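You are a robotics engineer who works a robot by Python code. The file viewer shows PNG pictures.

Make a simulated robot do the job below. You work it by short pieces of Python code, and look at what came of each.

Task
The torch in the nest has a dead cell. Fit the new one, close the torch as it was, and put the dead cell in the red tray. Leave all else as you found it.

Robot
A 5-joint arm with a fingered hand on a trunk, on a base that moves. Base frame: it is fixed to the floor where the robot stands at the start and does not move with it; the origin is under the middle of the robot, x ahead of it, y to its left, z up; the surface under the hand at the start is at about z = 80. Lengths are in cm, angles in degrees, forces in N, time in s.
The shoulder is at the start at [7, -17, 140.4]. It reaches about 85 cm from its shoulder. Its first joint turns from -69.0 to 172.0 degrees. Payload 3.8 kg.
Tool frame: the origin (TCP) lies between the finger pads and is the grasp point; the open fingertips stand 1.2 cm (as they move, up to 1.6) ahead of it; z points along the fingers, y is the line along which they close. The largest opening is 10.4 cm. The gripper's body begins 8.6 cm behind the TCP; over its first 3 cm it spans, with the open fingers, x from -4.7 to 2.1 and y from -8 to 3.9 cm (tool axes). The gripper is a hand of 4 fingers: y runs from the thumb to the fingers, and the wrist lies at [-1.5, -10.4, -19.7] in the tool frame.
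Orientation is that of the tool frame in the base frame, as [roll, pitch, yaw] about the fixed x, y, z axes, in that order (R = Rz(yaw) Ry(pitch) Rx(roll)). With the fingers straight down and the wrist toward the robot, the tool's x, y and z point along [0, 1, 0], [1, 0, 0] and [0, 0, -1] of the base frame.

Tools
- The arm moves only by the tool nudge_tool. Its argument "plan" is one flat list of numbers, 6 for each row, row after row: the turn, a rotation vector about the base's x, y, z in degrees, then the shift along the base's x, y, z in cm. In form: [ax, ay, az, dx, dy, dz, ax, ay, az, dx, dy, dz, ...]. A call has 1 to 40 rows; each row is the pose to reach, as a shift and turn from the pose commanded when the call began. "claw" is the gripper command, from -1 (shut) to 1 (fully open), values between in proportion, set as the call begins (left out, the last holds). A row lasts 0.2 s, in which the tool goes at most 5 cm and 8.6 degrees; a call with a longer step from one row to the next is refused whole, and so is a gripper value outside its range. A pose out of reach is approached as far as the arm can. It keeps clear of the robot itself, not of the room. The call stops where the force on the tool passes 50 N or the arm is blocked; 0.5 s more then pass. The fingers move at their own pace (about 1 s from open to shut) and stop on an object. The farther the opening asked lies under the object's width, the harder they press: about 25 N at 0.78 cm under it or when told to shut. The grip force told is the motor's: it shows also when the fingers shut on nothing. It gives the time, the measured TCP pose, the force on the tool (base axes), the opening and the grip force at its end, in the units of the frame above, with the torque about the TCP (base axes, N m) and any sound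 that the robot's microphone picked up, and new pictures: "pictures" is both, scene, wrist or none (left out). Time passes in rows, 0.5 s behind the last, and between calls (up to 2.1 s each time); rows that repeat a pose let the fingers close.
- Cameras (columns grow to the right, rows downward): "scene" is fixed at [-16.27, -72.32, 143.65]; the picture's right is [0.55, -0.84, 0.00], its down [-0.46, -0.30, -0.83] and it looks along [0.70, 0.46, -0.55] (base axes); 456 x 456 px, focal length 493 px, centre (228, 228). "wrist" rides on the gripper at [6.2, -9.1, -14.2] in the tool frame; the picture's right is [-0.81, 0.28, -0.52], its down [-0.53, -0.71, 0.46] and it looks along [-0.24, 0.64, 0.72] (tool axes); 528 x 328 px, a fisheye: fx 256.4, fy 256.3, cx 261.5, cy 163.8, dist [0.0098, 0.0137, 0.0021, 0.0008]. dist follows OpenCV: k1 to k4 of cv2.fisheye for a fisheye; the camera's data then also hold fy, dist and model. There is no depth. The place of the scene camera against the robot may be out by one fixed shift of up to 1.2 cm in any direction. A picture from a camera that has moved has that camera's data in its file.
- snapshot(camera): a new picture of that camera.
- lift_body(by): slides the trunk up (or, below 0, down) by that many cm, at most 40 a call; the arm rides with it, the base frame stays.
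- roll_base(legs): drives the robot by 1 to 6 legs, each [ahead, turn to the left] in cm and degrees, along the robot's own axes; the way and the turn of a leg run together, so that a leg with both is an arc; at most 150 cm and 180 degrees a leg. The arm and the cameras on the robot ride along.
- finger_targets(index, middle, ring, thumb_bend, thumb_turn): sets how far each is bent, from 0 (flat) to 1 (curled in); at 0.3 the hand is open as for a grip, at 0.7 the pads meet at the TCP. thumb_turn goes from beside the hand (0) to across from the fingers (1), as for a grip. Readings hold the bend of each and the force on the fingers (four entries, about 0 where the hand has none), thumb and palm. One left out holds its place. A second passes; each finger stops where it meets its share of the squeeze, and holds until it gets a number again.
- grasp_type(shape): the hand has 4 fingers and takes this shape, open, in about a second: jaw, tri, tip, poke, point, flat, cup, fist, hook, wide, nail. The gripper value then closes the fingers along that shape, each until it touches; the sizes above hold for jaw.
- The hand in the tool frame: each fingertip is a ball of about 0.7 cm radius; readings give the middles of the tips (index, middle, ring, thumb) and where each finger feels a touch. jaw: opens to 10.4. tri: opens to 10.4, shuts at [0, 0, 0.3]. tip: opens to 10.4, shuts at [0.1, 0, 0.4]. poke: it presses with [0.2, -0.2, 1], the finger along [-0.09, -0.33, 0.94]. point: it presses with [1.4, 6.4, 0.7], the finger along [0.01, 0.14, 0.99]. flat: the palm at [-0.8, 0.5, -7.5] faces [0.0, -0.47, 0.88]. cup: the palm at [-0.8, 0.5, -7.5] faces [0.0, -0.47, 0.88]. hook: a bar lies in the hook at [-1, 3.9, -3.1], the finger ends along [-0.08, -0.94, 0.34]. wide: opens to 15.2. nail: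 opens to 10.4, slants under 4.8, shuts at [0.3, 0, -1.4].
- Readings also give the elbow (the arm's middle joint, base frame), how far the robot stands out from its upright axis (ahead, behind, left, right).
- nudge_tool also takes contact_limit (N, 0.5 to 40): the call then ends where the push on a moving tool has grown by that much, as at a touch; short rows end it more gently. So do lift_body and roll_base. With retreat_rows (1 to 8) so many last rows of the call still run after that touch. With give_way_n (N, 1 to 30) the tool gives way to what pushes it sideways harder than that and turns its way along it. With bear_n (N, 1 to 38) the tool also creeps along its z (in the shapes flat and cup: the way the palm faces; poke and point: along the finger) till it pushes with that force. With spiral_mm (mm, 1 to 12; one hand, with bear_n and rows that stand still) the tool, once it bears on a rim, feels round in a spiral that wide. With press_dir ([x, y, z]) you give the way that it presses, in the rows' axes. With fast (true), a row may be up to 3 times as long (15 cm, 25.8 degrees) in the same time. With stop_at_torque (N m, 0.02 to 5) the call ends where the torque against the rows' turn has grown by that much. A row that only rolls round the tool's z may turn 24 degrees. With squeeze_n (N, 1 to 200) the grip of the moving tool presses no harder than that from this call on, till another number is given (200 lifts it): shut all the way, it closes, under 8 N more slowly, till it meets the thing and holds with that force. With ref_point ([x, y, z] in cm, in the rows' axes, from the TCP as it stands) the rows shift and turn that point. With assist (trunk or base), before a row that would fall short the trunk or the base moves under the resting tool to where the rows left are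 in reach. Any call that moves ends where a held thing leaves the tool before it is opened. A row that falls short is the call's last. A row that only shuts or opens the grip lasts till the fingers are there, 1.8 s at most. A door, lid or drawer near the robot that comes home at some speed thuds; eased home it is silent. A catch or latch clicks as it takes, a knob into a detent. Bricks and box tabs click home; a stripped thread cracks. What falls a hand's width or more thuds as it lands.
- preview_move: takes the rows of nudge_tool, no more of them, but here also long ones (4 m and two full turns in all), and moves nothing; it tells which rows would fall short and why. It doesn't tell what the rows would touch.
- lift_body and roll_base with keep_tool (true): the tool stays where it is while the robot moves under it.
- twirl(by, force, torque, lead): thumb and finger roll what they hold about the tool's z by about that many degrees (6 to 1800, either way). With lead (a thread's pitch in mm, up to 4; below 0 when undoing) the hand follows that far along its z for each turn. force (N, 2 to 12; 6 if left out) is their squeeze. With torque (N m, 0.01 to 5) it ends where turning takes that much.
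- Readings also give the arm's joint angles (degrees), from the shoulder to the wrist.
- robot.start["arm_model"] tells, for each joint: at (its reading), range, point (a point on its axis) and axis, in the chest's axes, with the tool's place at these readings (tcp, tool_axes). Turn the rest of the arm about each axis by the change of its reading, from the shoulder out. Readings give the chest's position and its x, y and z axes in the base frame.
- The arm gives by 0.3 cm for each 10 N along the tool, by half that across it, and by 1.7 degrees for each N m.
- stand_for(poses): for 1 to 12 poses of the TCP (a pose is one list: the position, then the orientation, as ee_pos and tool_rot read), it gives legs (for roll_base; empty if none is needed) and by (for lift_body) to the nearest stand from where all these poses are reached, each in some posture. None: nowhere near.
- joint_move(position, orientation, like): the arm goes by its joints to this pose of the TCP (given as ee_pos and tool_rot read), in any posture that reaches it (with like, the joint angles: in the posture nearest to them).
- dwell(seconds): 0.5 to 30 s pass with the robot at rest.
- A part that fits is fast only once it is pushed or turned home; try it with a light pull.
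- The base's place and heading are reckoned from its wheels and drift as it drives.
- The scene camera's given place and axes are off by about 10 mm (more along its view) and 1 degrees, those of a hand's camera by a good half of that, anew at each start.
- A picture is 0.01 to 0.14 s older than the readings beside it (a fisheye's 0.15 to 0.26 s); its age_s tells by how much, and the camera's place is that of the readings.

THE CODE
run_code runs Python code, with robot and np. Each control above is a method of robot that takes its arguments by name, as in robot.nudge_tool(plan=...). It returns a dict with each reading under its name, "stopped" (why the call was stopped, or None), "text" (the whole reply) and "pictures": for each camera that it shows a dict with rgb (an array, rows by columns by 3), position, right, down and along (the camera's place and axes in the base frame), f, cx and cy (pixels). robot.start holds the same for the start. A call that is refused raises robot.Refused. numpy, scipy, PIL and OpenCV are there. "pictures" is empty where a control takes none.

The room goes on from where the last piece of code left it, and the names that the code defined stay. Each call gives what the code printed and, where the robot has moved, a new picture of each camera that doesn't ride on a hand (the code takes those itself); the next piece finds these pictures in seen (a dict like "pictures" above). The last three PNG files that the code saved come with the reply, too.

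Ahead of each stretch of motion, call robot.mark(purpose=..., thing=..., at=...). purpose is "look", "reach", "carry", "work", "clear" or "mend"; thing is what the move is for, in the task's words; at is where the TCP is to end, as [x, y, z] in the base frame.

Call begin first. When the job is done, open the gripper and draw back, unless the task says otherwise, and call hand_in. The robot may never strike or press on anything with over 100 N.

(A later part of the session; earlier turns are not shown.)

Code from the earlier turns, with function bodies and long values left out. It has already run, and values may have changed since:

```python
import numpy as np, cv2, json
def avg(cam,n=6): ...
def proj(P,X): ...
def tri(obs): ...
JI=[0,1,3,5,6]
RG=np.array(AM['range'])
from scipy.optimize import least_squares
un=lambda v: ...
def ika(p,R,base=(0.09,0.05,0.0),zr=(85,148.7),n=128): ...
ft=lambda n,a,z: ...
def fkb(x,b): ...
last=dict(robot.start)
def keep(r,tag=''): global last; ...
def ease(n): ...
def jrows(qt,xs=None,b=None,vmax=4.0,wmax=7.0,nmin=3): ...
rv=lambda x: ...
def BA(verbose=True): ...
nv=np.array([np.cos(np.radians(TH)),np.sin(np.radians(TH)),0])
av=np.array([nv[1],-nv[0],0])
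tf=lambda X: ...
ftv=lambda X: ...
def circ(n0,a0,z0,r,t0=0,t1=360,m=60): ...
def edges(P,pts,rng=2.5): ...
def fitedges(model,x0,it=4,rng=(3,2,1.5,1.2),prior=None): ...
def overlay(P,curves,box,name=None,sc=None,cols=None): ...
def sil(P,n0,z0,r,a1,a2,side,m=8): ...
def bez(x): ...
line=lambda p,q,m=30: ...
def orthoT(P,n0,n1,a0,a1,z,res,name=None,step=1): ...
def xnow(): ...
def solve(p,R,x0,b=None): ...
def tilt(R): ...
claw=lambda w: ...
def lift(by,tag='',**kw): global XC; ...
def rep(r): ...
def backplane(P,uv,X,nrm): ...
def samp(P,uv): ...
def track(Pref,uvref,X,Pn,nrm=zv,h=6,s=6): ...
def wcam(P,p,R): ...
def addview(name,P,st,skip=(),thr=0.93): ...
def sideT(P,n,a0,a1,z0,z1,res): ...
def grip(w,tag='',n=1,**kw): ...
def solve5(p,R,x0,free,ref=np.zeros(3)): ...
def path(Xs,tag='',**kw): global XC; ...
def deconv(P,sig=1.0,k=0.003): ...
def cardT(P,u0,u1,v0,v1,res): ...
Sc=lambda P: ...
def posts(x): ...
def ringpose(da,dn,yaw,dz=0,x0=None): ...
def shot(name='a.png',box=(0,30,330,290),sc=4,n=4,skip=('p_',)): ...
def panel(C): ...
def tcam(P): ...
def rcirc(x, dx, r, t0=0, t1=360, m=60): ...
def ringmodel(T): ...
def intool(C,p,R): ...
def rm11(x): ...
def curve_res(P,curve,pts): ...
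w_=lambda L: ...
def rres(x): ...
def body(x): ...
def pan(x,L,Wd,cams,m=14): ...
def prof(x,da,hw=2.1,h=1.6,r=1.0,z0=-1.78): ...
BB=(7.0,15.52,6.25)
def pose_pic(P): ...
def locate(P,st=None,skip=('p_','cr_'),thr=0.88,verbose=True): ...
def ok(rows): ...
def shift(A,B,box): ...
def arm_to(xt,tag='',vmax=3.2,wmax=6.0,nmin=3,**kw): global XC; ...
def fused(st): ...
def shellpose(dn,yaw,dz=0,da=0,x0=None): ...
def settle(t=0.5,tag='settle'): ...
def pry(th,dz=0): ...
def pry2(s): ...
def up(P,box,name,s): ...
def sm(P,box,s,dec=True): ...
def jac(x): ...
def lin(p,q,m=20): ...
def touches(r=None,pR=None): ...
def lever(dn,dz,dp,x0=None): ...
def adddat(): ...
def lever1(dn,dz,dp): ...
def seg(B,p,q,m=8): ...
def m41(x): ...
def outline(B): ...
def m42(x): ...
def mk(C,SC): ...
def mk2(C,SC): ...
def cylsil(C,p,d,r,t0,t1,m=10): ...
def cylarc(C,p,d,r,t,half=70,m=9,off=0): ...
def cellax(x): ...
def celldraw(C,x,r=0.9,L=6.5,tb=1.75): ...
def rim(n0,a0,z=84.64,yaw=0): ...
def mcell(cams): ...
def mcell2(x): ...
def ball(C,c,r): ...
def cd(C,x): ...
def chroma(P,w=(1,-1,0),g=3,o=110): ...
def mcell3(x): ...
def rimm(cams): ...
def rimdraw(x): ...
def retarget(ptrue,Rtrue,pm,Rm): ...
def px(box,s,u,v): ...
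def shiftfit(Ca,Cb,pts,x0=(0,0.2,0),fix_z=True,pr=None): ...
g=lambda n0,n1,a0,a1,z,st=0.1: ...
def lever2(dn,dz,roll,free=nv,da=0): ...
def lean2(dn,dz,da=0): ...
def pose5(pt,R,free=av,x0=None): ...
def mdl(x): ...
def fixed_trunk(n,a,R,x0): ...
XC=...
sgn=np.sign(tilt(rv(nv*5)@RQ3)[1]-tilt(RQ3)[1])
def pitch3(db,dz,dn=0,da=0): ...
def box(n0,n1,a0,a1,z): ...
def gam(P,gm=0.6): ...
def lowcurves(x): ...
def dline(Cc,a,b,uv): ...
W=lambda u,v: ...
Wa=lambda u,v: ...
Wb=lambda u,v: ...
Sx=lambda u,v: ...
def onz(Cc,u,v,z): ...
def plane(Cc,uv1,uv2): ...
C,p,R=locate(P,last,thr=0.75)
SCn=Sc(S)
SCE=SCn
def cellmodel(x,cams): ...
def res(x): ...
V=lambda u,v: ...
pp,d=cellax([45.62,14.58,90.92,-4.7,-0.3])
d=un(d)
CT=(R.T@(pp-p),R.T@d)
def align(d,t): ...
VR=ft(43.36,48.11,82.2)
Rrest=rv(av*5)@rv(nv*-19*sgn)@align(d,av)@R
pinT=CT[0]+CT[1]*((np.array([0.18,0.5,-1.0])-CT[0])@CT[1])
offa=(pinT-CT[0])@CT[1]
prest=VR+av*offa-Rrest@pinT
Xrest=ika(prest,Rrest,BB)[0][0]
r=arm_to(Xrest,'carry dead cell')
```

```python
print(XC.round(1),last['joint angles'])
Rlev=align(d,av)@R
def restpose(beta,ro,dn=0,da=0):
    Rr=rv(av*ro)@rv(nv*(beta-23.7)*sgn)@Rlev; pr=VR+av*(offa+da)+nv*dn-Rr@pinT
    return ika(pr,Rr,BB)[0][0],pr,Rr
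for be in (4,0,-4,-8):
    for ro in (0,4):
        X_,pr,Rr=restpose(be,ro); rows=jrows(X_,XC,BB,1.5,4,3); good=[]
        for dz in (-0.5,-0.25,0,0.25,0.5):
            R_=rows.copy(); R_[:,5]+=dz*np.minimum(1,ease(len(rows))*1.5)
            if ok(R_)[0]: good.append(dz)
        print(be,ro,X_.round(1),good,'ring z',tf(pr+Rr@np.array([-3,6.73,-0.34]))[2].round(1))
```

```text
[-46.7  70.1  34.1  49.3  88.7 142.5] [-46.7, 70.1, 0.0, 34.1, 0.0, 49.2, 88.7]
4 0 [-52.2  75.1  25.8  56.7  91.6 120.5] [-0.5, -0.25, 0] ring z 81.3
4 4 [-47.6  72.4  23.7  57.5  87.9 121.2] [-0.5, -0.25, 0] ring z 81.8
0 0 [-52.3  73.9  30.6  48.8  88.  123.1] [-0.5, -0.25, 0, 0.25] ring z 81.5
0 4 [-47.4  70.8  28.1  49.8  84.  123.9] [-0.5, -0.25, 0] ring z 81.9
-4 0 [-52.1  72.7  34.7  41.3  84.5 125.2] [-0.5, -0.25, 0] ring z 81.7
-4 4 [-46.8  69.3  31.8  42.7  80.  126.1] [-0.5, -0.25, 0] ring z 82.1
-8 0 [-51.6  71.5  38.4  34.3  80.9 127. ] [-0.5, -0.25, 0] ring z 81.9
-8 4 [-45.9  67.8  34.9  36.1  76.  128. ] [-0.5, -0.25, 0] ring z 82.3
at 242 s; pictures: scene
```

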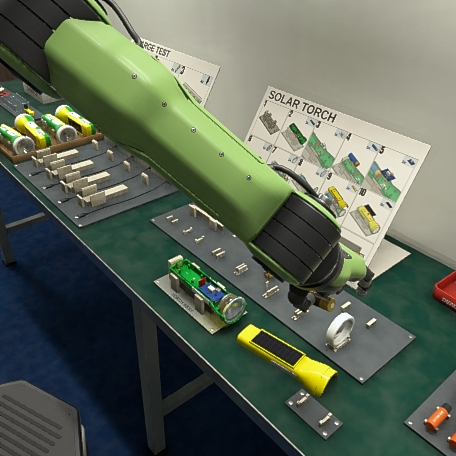

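```python
Xrest,prest,Rrest=restpose(0,2); print(Xrest.round(1),tf(prest),tilt(Rrest))
r=arm_to(Xrest,'over rest',vmax=1.6,wmax=3.5)
pm,Rm=fused(r)
if np.linalg.norm((tf(pm)-tf(prest))[:2])<0.8:
    r=lift(tf(prest)[2]+3.2-tf(pm)[2],'down to rest'); touches()
    P=avg('wrist',4); C,p,R=locate(P,last,thr=0.75); up(gam(P,0.8),(100,40,460,328),'b.png',3.4)
    S=avg('scene',8); SCn=Sc(S); up(gam(S,0.8),(255,345,365,450),'c.png',9)
```

```text
[-49.8  72.3  29.5  49.2  86.  123.5] [42.99 48.88 81.24] [-1.03 -0.05 -4.24]
preview ok for dz [-0.8, -0.5, -0.25, 0]
[over rest] t=243.4 stop=None cmd [42.98 48.9  99.83] [-1.04 -0.06 -4.23] meas [ 42.81  48.75 100.06] [-0.87  0.02 -4.56] F(n,a,z) [ 0.58 -0.16 -0.7 ] T [0.01 0.02 0.  ] w 1.0 gf 28.0 chest 142.49
     tips [[0.12, 1.72, -1.2], [-0.88, -0.22, -5.87], [-3.0, 6.73, -0.34], [0.4, -0.67, -1.54]] ff [27.9, 0.1, 0.1, 0.0, 28.0, 0.0] {'touch': [[0.2, 1.4, -0.77], None, None, [0.21, -0.33, -1.07]], "joints allow a turn about the tool's z of": [0.0, 0.0]}
[down to rest] t=245.8 stop=None cmd [42.98 48.9  84.21] [-1.04 -0.06 -4.23] meas [42.81 48.81 84.45] [-0.87 -0.07 -4.48] F(n,a,z) [ 0.05  0.19 -0.3 ] T [-0.    0.02  0.01] w 1.0 gf 27.9 chest 126.92
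     tips [[0.12, 1.72, -1.2], [-0.88, -0.22, -5.87], [-3.0, 6.73, -0.34], [0.4, -0.67, -1.54]] ff [27.8, 0.1, 0.0, 0.1, 27.7, 0.0] {'touch': [[0.19, 1.28, -0.8], None, None, [0.24, -0.23, -1.18]]}
    I  27.8 N tip [44.5  48.55 85.67] off [-0.44 -0.04 -0.41]
    M   0.1 N tip [42.57 49.7  90.32] off None
    R   0.0 N tip [49.75 51.27 84.9 ] off None
    T  27.7 N tip [42.09 48.46 85.98] off [ 0.46  0.13 -0.35]
locate 11 pts med 0.21 bad [('mc_nr', np.float64(1.1))] [42.81 48.85 84.44] [-0.96 -0.08 -4.63] | reading [42.71 48.71 84.47] [-0.9  -0.01 -4.63]
at 246 s; pictures: scene, b.png, c.png
```

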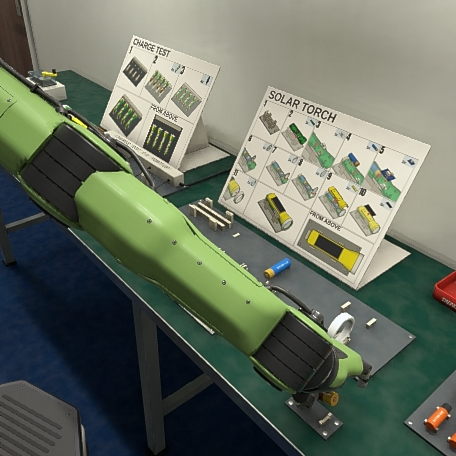

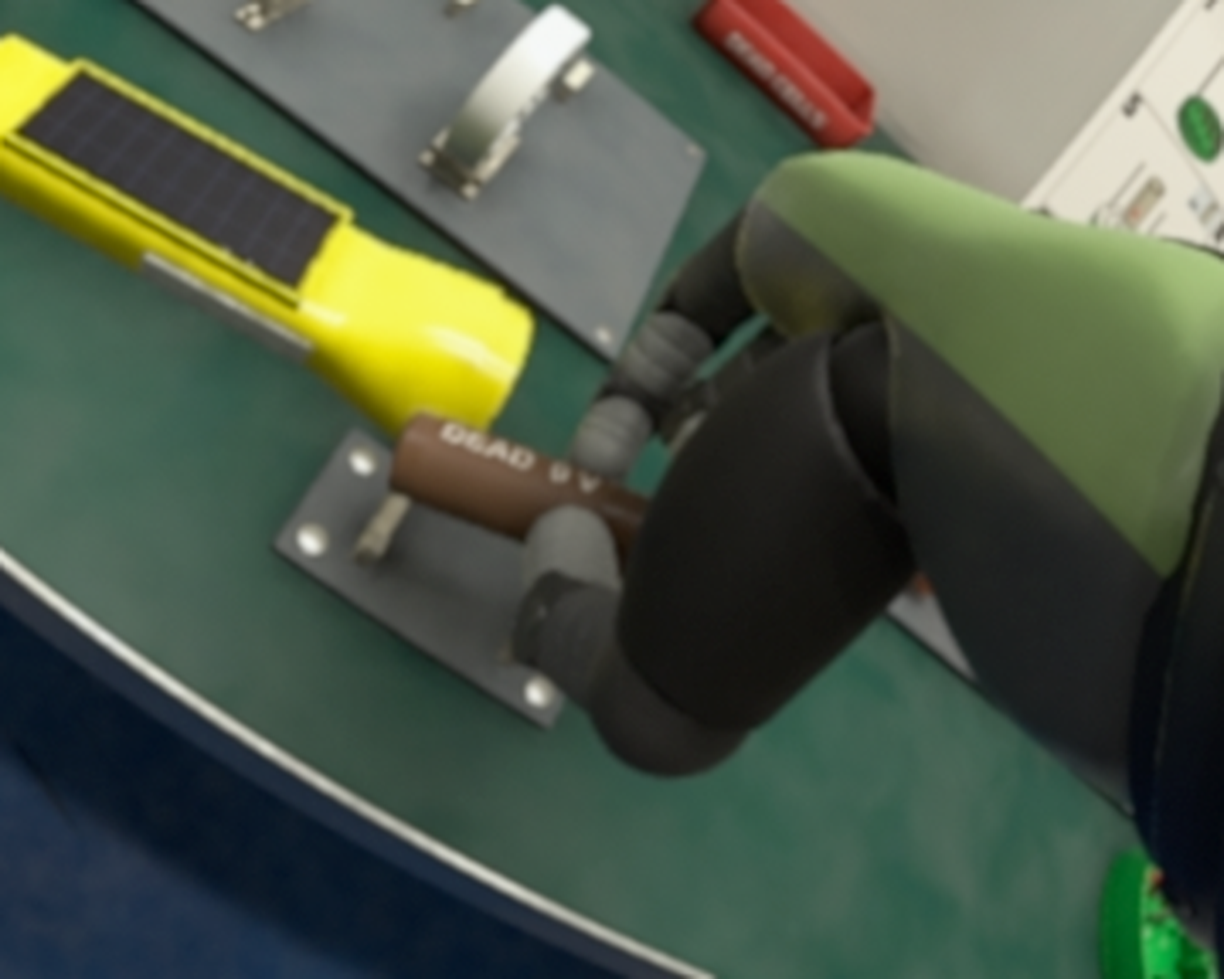

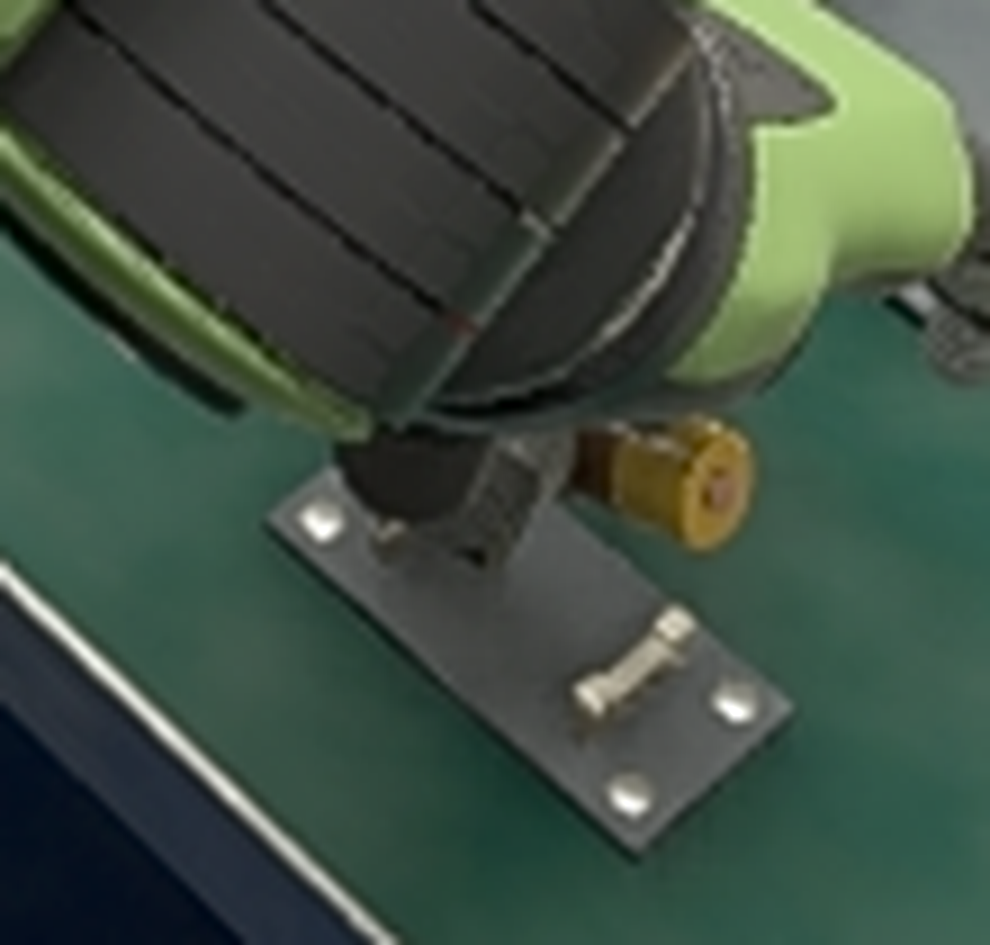

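```python
P=avg('wrist',10); C,p,R=locate(P,last,thr=0.75); CREST=C
pin=p+R@np.array([0.2,0.52,-0.98]); uvf=np.array([255+716/9,345+487/9])
def res(x):
    pp,d=cellax(x); d=un(d); v=pin-pp; r=list((v-d*(v@d))*10)
    r+=list(proj(SCn,pp+3.28*d)[0]-uvf)
    r+=list(proj(C,pp-3.25*d)[0]-np.array([100+407/3.4,40+450/3.4]))
    return r
s=least_squares(res,[43.3,48.1,85.2,0,24]); print(s.x.round(2),np.round(s.fun,1),tf(pin))
cr=[box(42.15,44.55,45.8,46.2,81.55),box(42.15,44.55,50.1,50.5,81.55),box(41.37,45.35,44.15,52.05,80.42)]
overlay(gam(C,0.8),celldraw(C,s.x)+cr,(170,140,310,260),'a.png',8); overlay(gam(SCn,0.8),celldraw(SCn,s.x)+cr,(280,380,350,445),'b.png',14)
```

```text
locate 11 pts med 0.22 bad [('mc_nr', np.float64(1.1))] [42.81 48.85 84.44] [-0.96 -0.07 -4.62] | reading [42.71 48.71 84.47] [-0.9  -0.01 -4.63]
[43.29 48.12 85.17 -0.73 27.18] [ 0.1  0.   0.1  0.  -0.1  0.  -0. ] [43.29 48.61 85.43]
at 246 s; pictures: a.png, b.png
```

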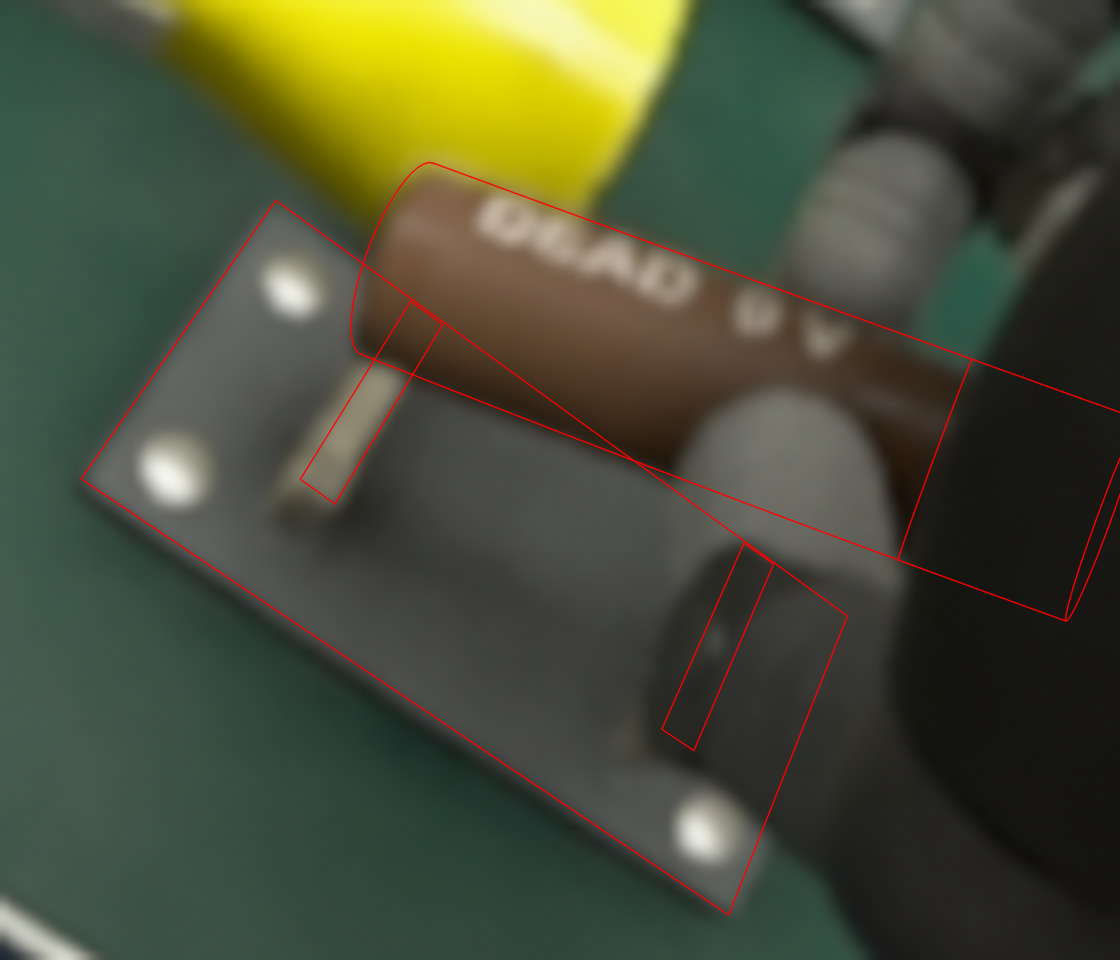

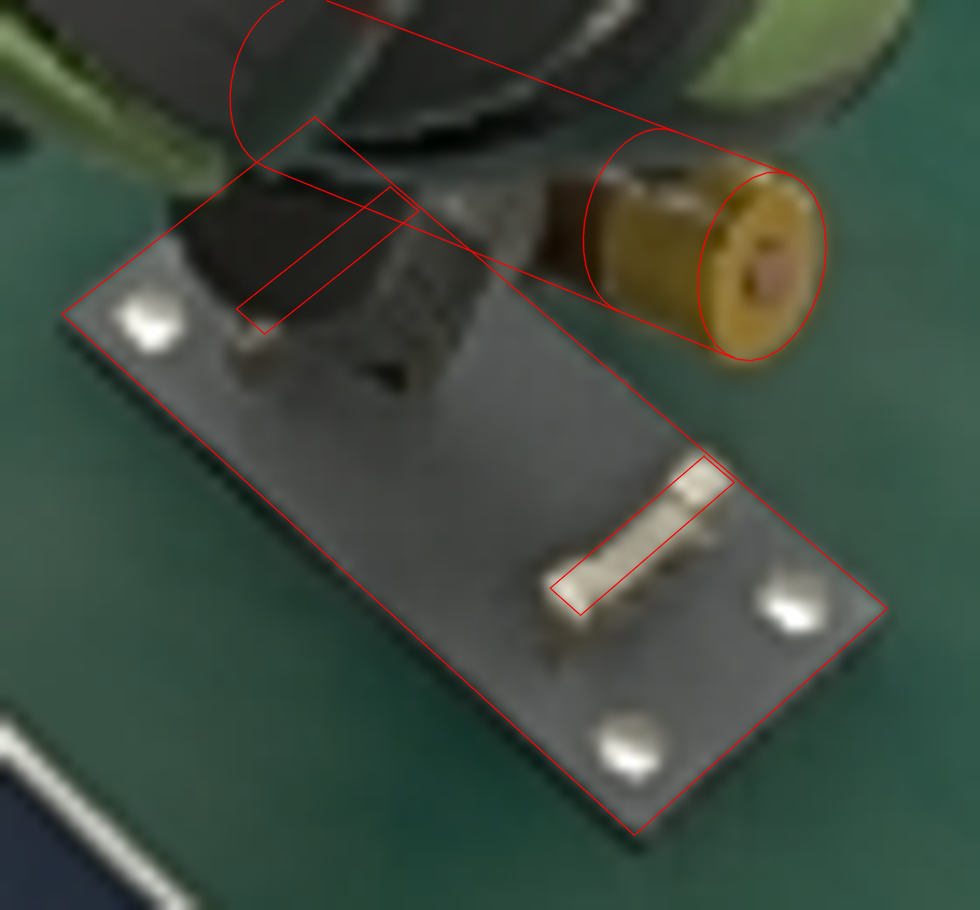

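```python
r=lift(-3.55,'set cell',contact_limit=13); XC=solve(*fused(last),xnow()); touches()
P=avg('wrist',4); C,p,R=locate(P,last,thr=0.75); up(gam(P,0.8),(170,130,330,260),'b.png',7)
S=avg('scene',8); SCn=Sc(S); overlay(gam(SCn,0.8),celldraw(SCn,[43.33,48.1,82.2,0,0]),(280,380,350,445),'c.png',14)
```

```text
[set cell] t=248.4 stop=None cmd [42.98 48.9  80.66] [-1.04 -0.06 -4.23] meas [42.81 48.82 81.17] [-1.07  0.22 -4.45] F(n,a,z) [-0.22  1.83  7.1 ] T [ 0.2   0.07 -0.02] w 0.98 gf 30.9 chest 123.34
     tips [[0.25, 1.74, -1.18], [-0.88, -0.22, -5.87], [-3.0, 6.73, -0.34], [0.5, -0.7, -1.61]] ff [30.7, 0.1, 0.1, 0.0, 30.7, 0.0] {'touch': [[0.19, 1.38, -0.97], None, None, [0.35, -0.33, -1.2]]}
    I  30.7 N tip [44.5  48.44 82.39] off [-0.35  0.09 -0.22]
    M   0.1 N tip [42.55 49.74 87.04] off None
    R   0.1 N tip [49.75 51.29 81.63] off None
    T  30.7 N tip [42.04 48.38 82.77] off [ 0.39  0.12 -0.4 ]
locate 10 pts med 0.38 bad [('m_nr', np.float64(3.1)), ('s2', np.float64(0.8)), ('mc_nr', np.float64(4.7))] [42.76 48.86 81.31] [-1.17  0.21 -4.59] | reading [42.86 48.74 81.12] [-1.12  0.2  -4.5 ]
at 248 s; pictures: scene, b.png, c.png
```

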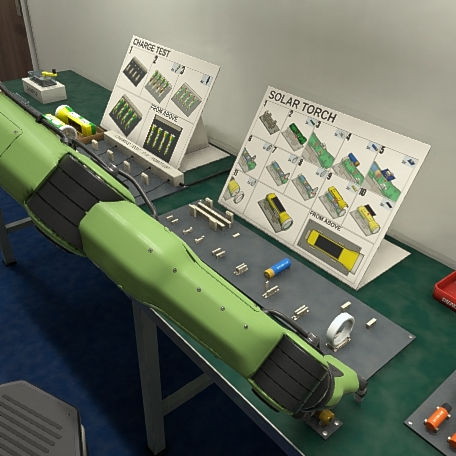

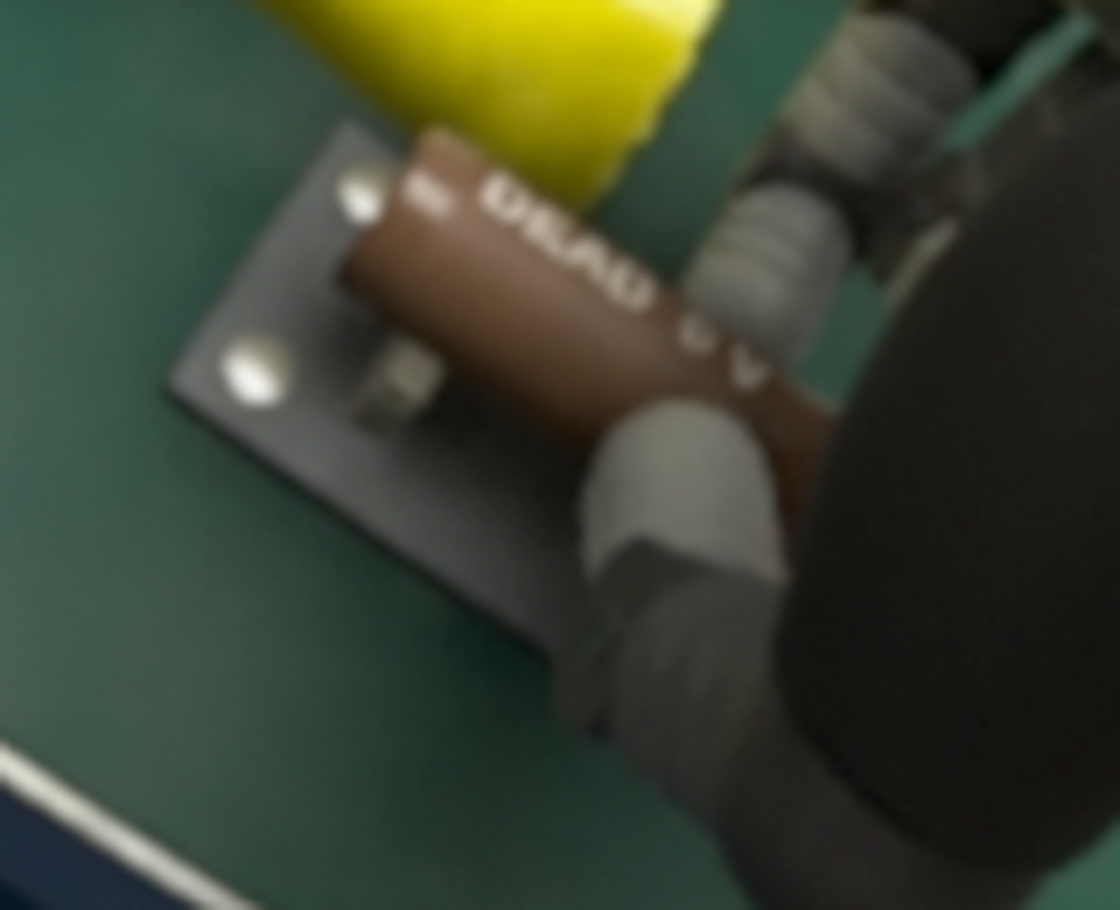

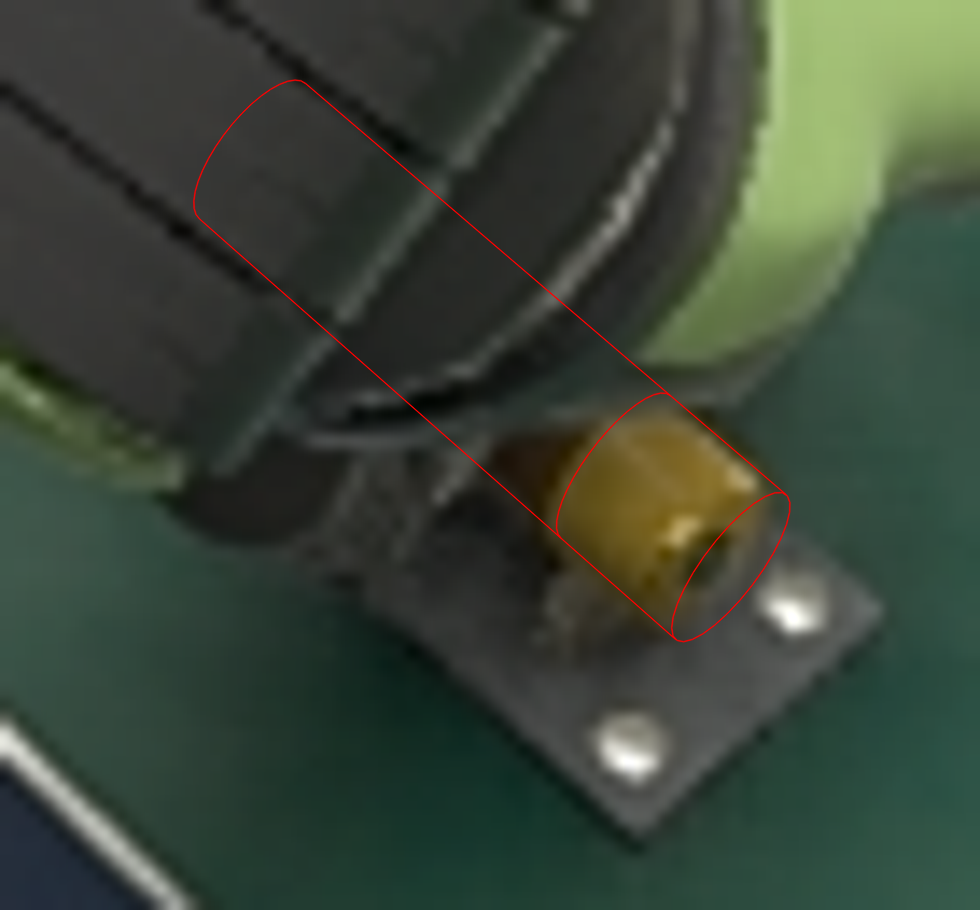

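```python
robot.mark(purpose='clear',thing='dead cell',at=ft(42.8,48.8,86).round(1).tolist())
r=lift(0.25,'unload')
r=keep(robot.finger_targets(index=0.52,thumb_bend=0.42),'let go'); rep(r); touches(); print(r['bend'])
P=avg('wrist',4); up(gam(P,0.8),(170,110,330,260),'b.png',6.5)
S=avg('scene',6); SCn=Sc(S); overlay(gam(SCn,0.8),celldraw(SCn,[43.33,48.1,82.2,0,0]),(280,380,350,445),'c.png',14)
```

```text
[unload] t=249.2 stop=None cmd [42.81 48.82 81.42] [-1.07  0.22 -4.45] meas [42.77 48.85 81.26] [-0.99  0.29 -4.68] F(n,a,z) [-0.14  0.25  5.3 ] T [0.18 0.03 0.  ] w 0.98 gf 29.2 chest 123.36
     tips [[0.25, 1.74, -1.18], [-0.88, -0.22, -5.87], [-3.0, 6.73, -0.34], [0.5, -0.7, -1.61]] ff [29.4, 0.0, 0.0, 0.1, 29.5, 0.0] {'touch': [[0.09, 1.43, -1.01], None, None, [0.25, -0.34, -1.18]]}
[let go] t=250.5 stop=None cmd [42.81 48.82 81.42] [-1.07  0.22 -4.45] meas [42.8 48.8 81.1] [-0.8   0.15 -4.58] F(n,a,z) [ 2.78 -0.46  1.3 ] T [ 0.02 -0.04 -0.03] w 5.68 gf 1.6 chest 123.43
     tips [[0.55, 2.01, -0.89], [-0.88, -0.22, -5.87], [-3.22, 9.71, -2.34], [-0.52, -5.07, 0.19]] ff [2.7, 0.1, 0.1, 0.1, 0.0, 0.0] {'mean force': [0.26, -0.34, 1.87], 'touch': [[0.62, 1.39, -0.87], None, None, None]}
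    I   2.7 N tip [44.75 48.09 82.02] off [-0.62 -0.02 -0.03]
    M   0.1 N tip [42.57 49.71 86.96] off None
    R   0.1 N tip [52.7  51.24 83.57] off None
    T   0.0 N tip [37.79 49.72 80.84] off None
[0.7, 1.0, 0.0, 0.38, 1.0]
at 251 s; pictures: scene, b.png, c.png
```

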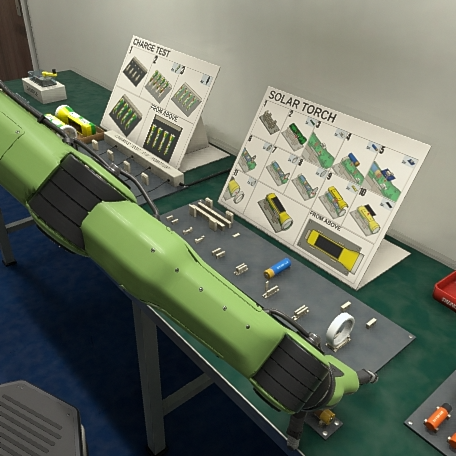

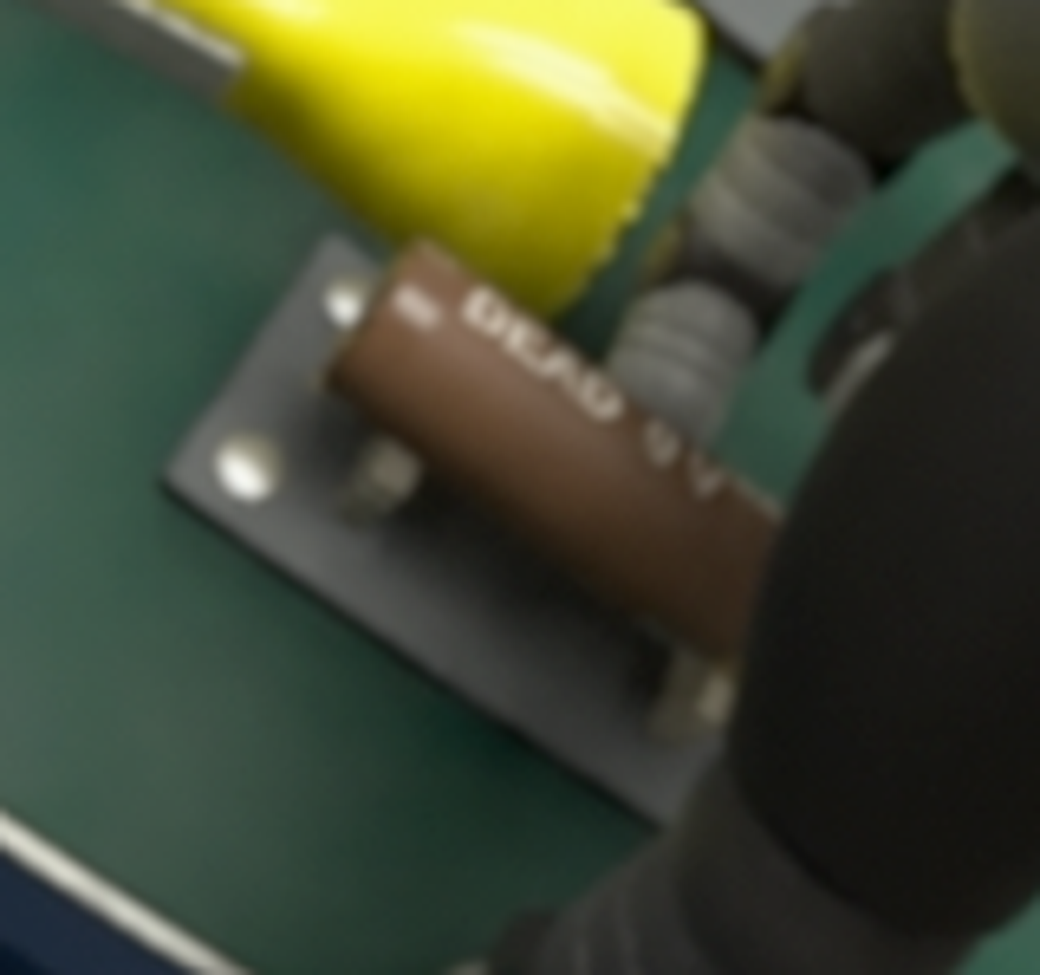

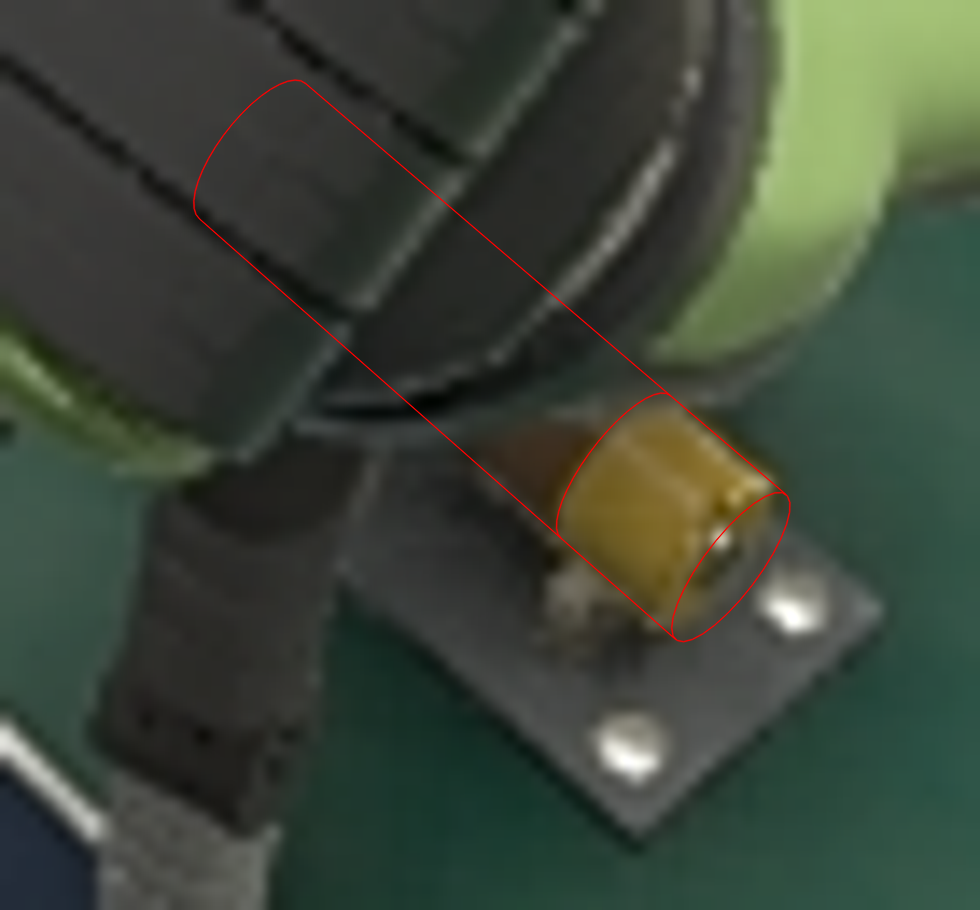

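```python
r=keep(robot.finger_targets(index=0.40),'index off'); rep(r); touches(); print(r['bend'])
if r['finger forces'][0]<1.0 or r['fingertips'][0][1]>2.8:
    r=lift(14,'rise'); 
    P=avg('wrist',8); C,p,R=locate(P,last,thr=0.75); up(gam(P,0.8),(0,0,528,328),'b.png',2.4)
    S=avg('scene',10); SCn=Sc(S); overlay(gam(SCn,0.8),celldraw(SCn,[43.33,48.0,82.2,0,0]),(280,380,350,445),'c.png',14)
```

```text
[index off] t=252.0 stop=None cmd [42.81 48.82 81.42] [-1.07  0.22 -4.45] meas [42.77 48.8  81.08] [-0.75  0.13 -4.58] F(n,a,z) [-0.92  0.05  0.8 ] T [-0.02 -0.04 -0.01] w 7.77 gf 0.2 chest 123.42
     tips [[0.53, 4.22, -0.08], [-0.88, -0.22, -5.87], [-3.22, 9.71, -2.34], [-0.04, -4.97, 0.29]] ff [0.0, 0.0, 0.1, 0.0, 0.6, 0.0] {'mean force': [0.02, -0.15, 1.53], 'touch': [None, None, None, [0.02, -5.03, 1.06]]}
    I   0.0 N tip [46.93 47.93 81.22] off None
    M   0.0 N tip [42.54 49.71 86.94] off None
    R   0.1 N tip [52.67 51.24 83.54] off None
    T   0.6 N tip [37.82 49.23 80.72] off [-0.05 -0.06 -0.77]
[0.45, 1.0, 0.0, 0.37, 0.98]
[rise] t=254.1 stop=None cmd [42.81 48.82 95.42] [-1.07  0.22 -4.45] meas [42.75 48.69 95.01] [-0.99 -0.13 -4.37] F(n,a,z) [-0.29  0.08  0.4 ] T [ 0.   -0.03 -0.01] w 7.67 gf 0.0 chest 137.87
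     tips [[0.54, 4.58, 0.41], [-0.88, -0.22, -5.87], [-3.22, 9.71, -2.34], [0.21, -4.64, 0.32]] ff [0.0, 0.0, 0.0, 0.0, 0.0, 0.0] {}
locate 15 pts med 0.11 bad [('s3', np.float64(1.6))] [42.79 48.71 95.15] [-0.94 -0.1  -4.53] | reading [42.79 48.71 94.89] [-0.94 -0.15 -4.57]
at 254 s; pictures: scene, b.png, c.png
```

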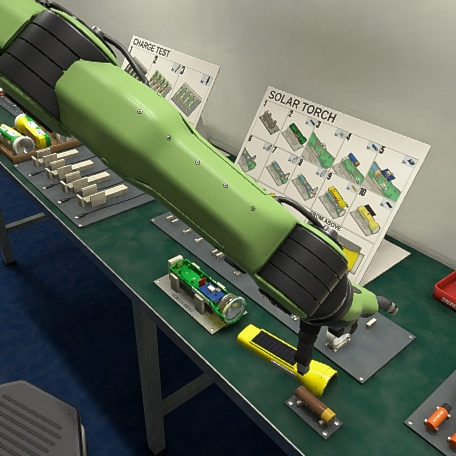

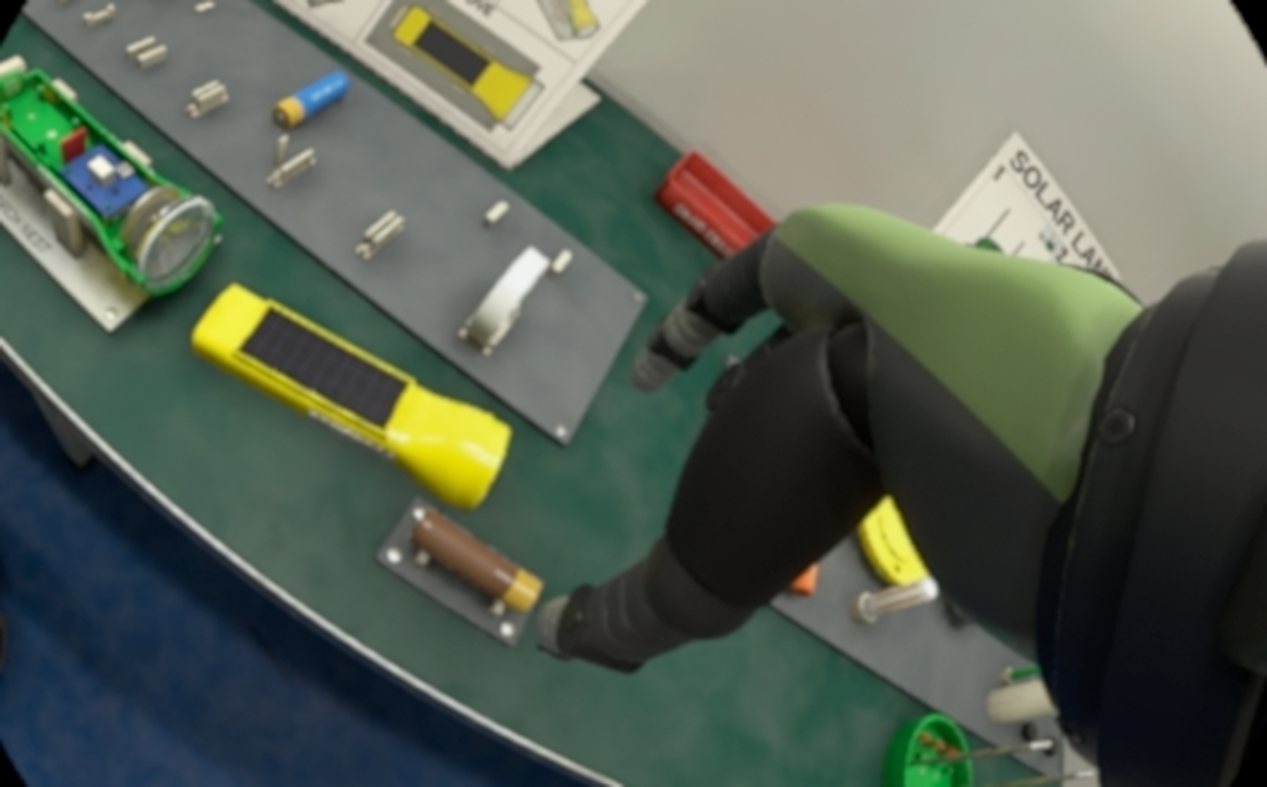

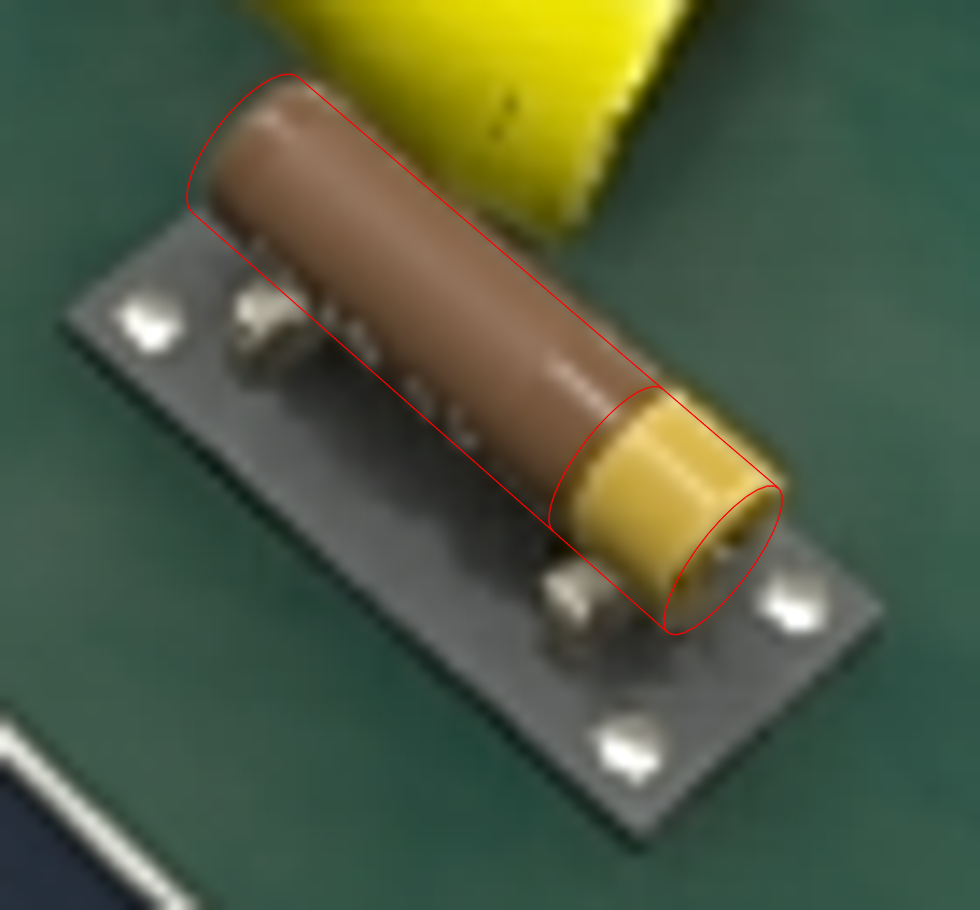

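```python
P=avg('wrist',14); CV,p,R=locate(P,last,thr=0.75)
def ncell(x):  # x=(n,a,z,yaw): axis points to the orange end (toward -n)
    return ft(*x[:3]),ftv([-np.cos(np.radians(x[3])),np.sin(np.radians(x[3])),0])
def ndraw(Cc,x,L=6.5): 
    pp,d=ncell(x); return cylsil(Cc,pp,d,0.9,-L/2,L/2)+[cylarc(Cc,pp,d,0.9,-L/2,90,20),cylarc(Cc,pp,d,0.9,1.8,90,20),cylarc(Cc,pp,d,0.9,L/2,180,30)]
def nmodel(x,cams):
    pp,d=ncell(x); out=[]
    for Cc in cams: out+=[(Cc,c) for c in cylsil(Cc,pp,d,0.9,-2.9,2.9,16)]+[(Cc,cylarc(Cc,pp,d,0.9,-3.25,70,10)),(Cc,cylarc(Cc,pp,d,0.9,1.8,60,10))]
    return out
X,e=tri([(CV,281/2.4,118/2.4),(SCE,145+1095/9,220+497/9)]); print(tf(X),e)
x0=[tf(X)[0]+3.3,tf(X)[1],tf(X)[2],0]
xn,e=fitedges(lambda x:nmodel(x,[CV,SCE]),x0); print(xn.round(2),e)
overlay(CV,ndraw(CV,xn),(100,20,160,85),'a.png',15); overlay(SCE,ndraw(SCE,xn),(255,250,300,300),'b.png',20)
up(gam(deconv(SCE,0.8,0.02),0.8),(165,252,225,305),'c.png',19)
```

```text
locate 15 pts med 0.12 bad [('s3', np.float64(1.6))] [42.79 48.71 95.15] [-0.94 -0.11 -4.53] | reading [42.79 48.71 94.89] [-0.94 -0.15 -4.57]
[59.09 22.05 81.55] [np.float64(0.02712512909788687), np.float64(0.027125129097866706)]
[63.22 20.99 80.52  4.57] 0.5717295233933707
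at 254 s; pictures: a.png, b.png, c.png
```

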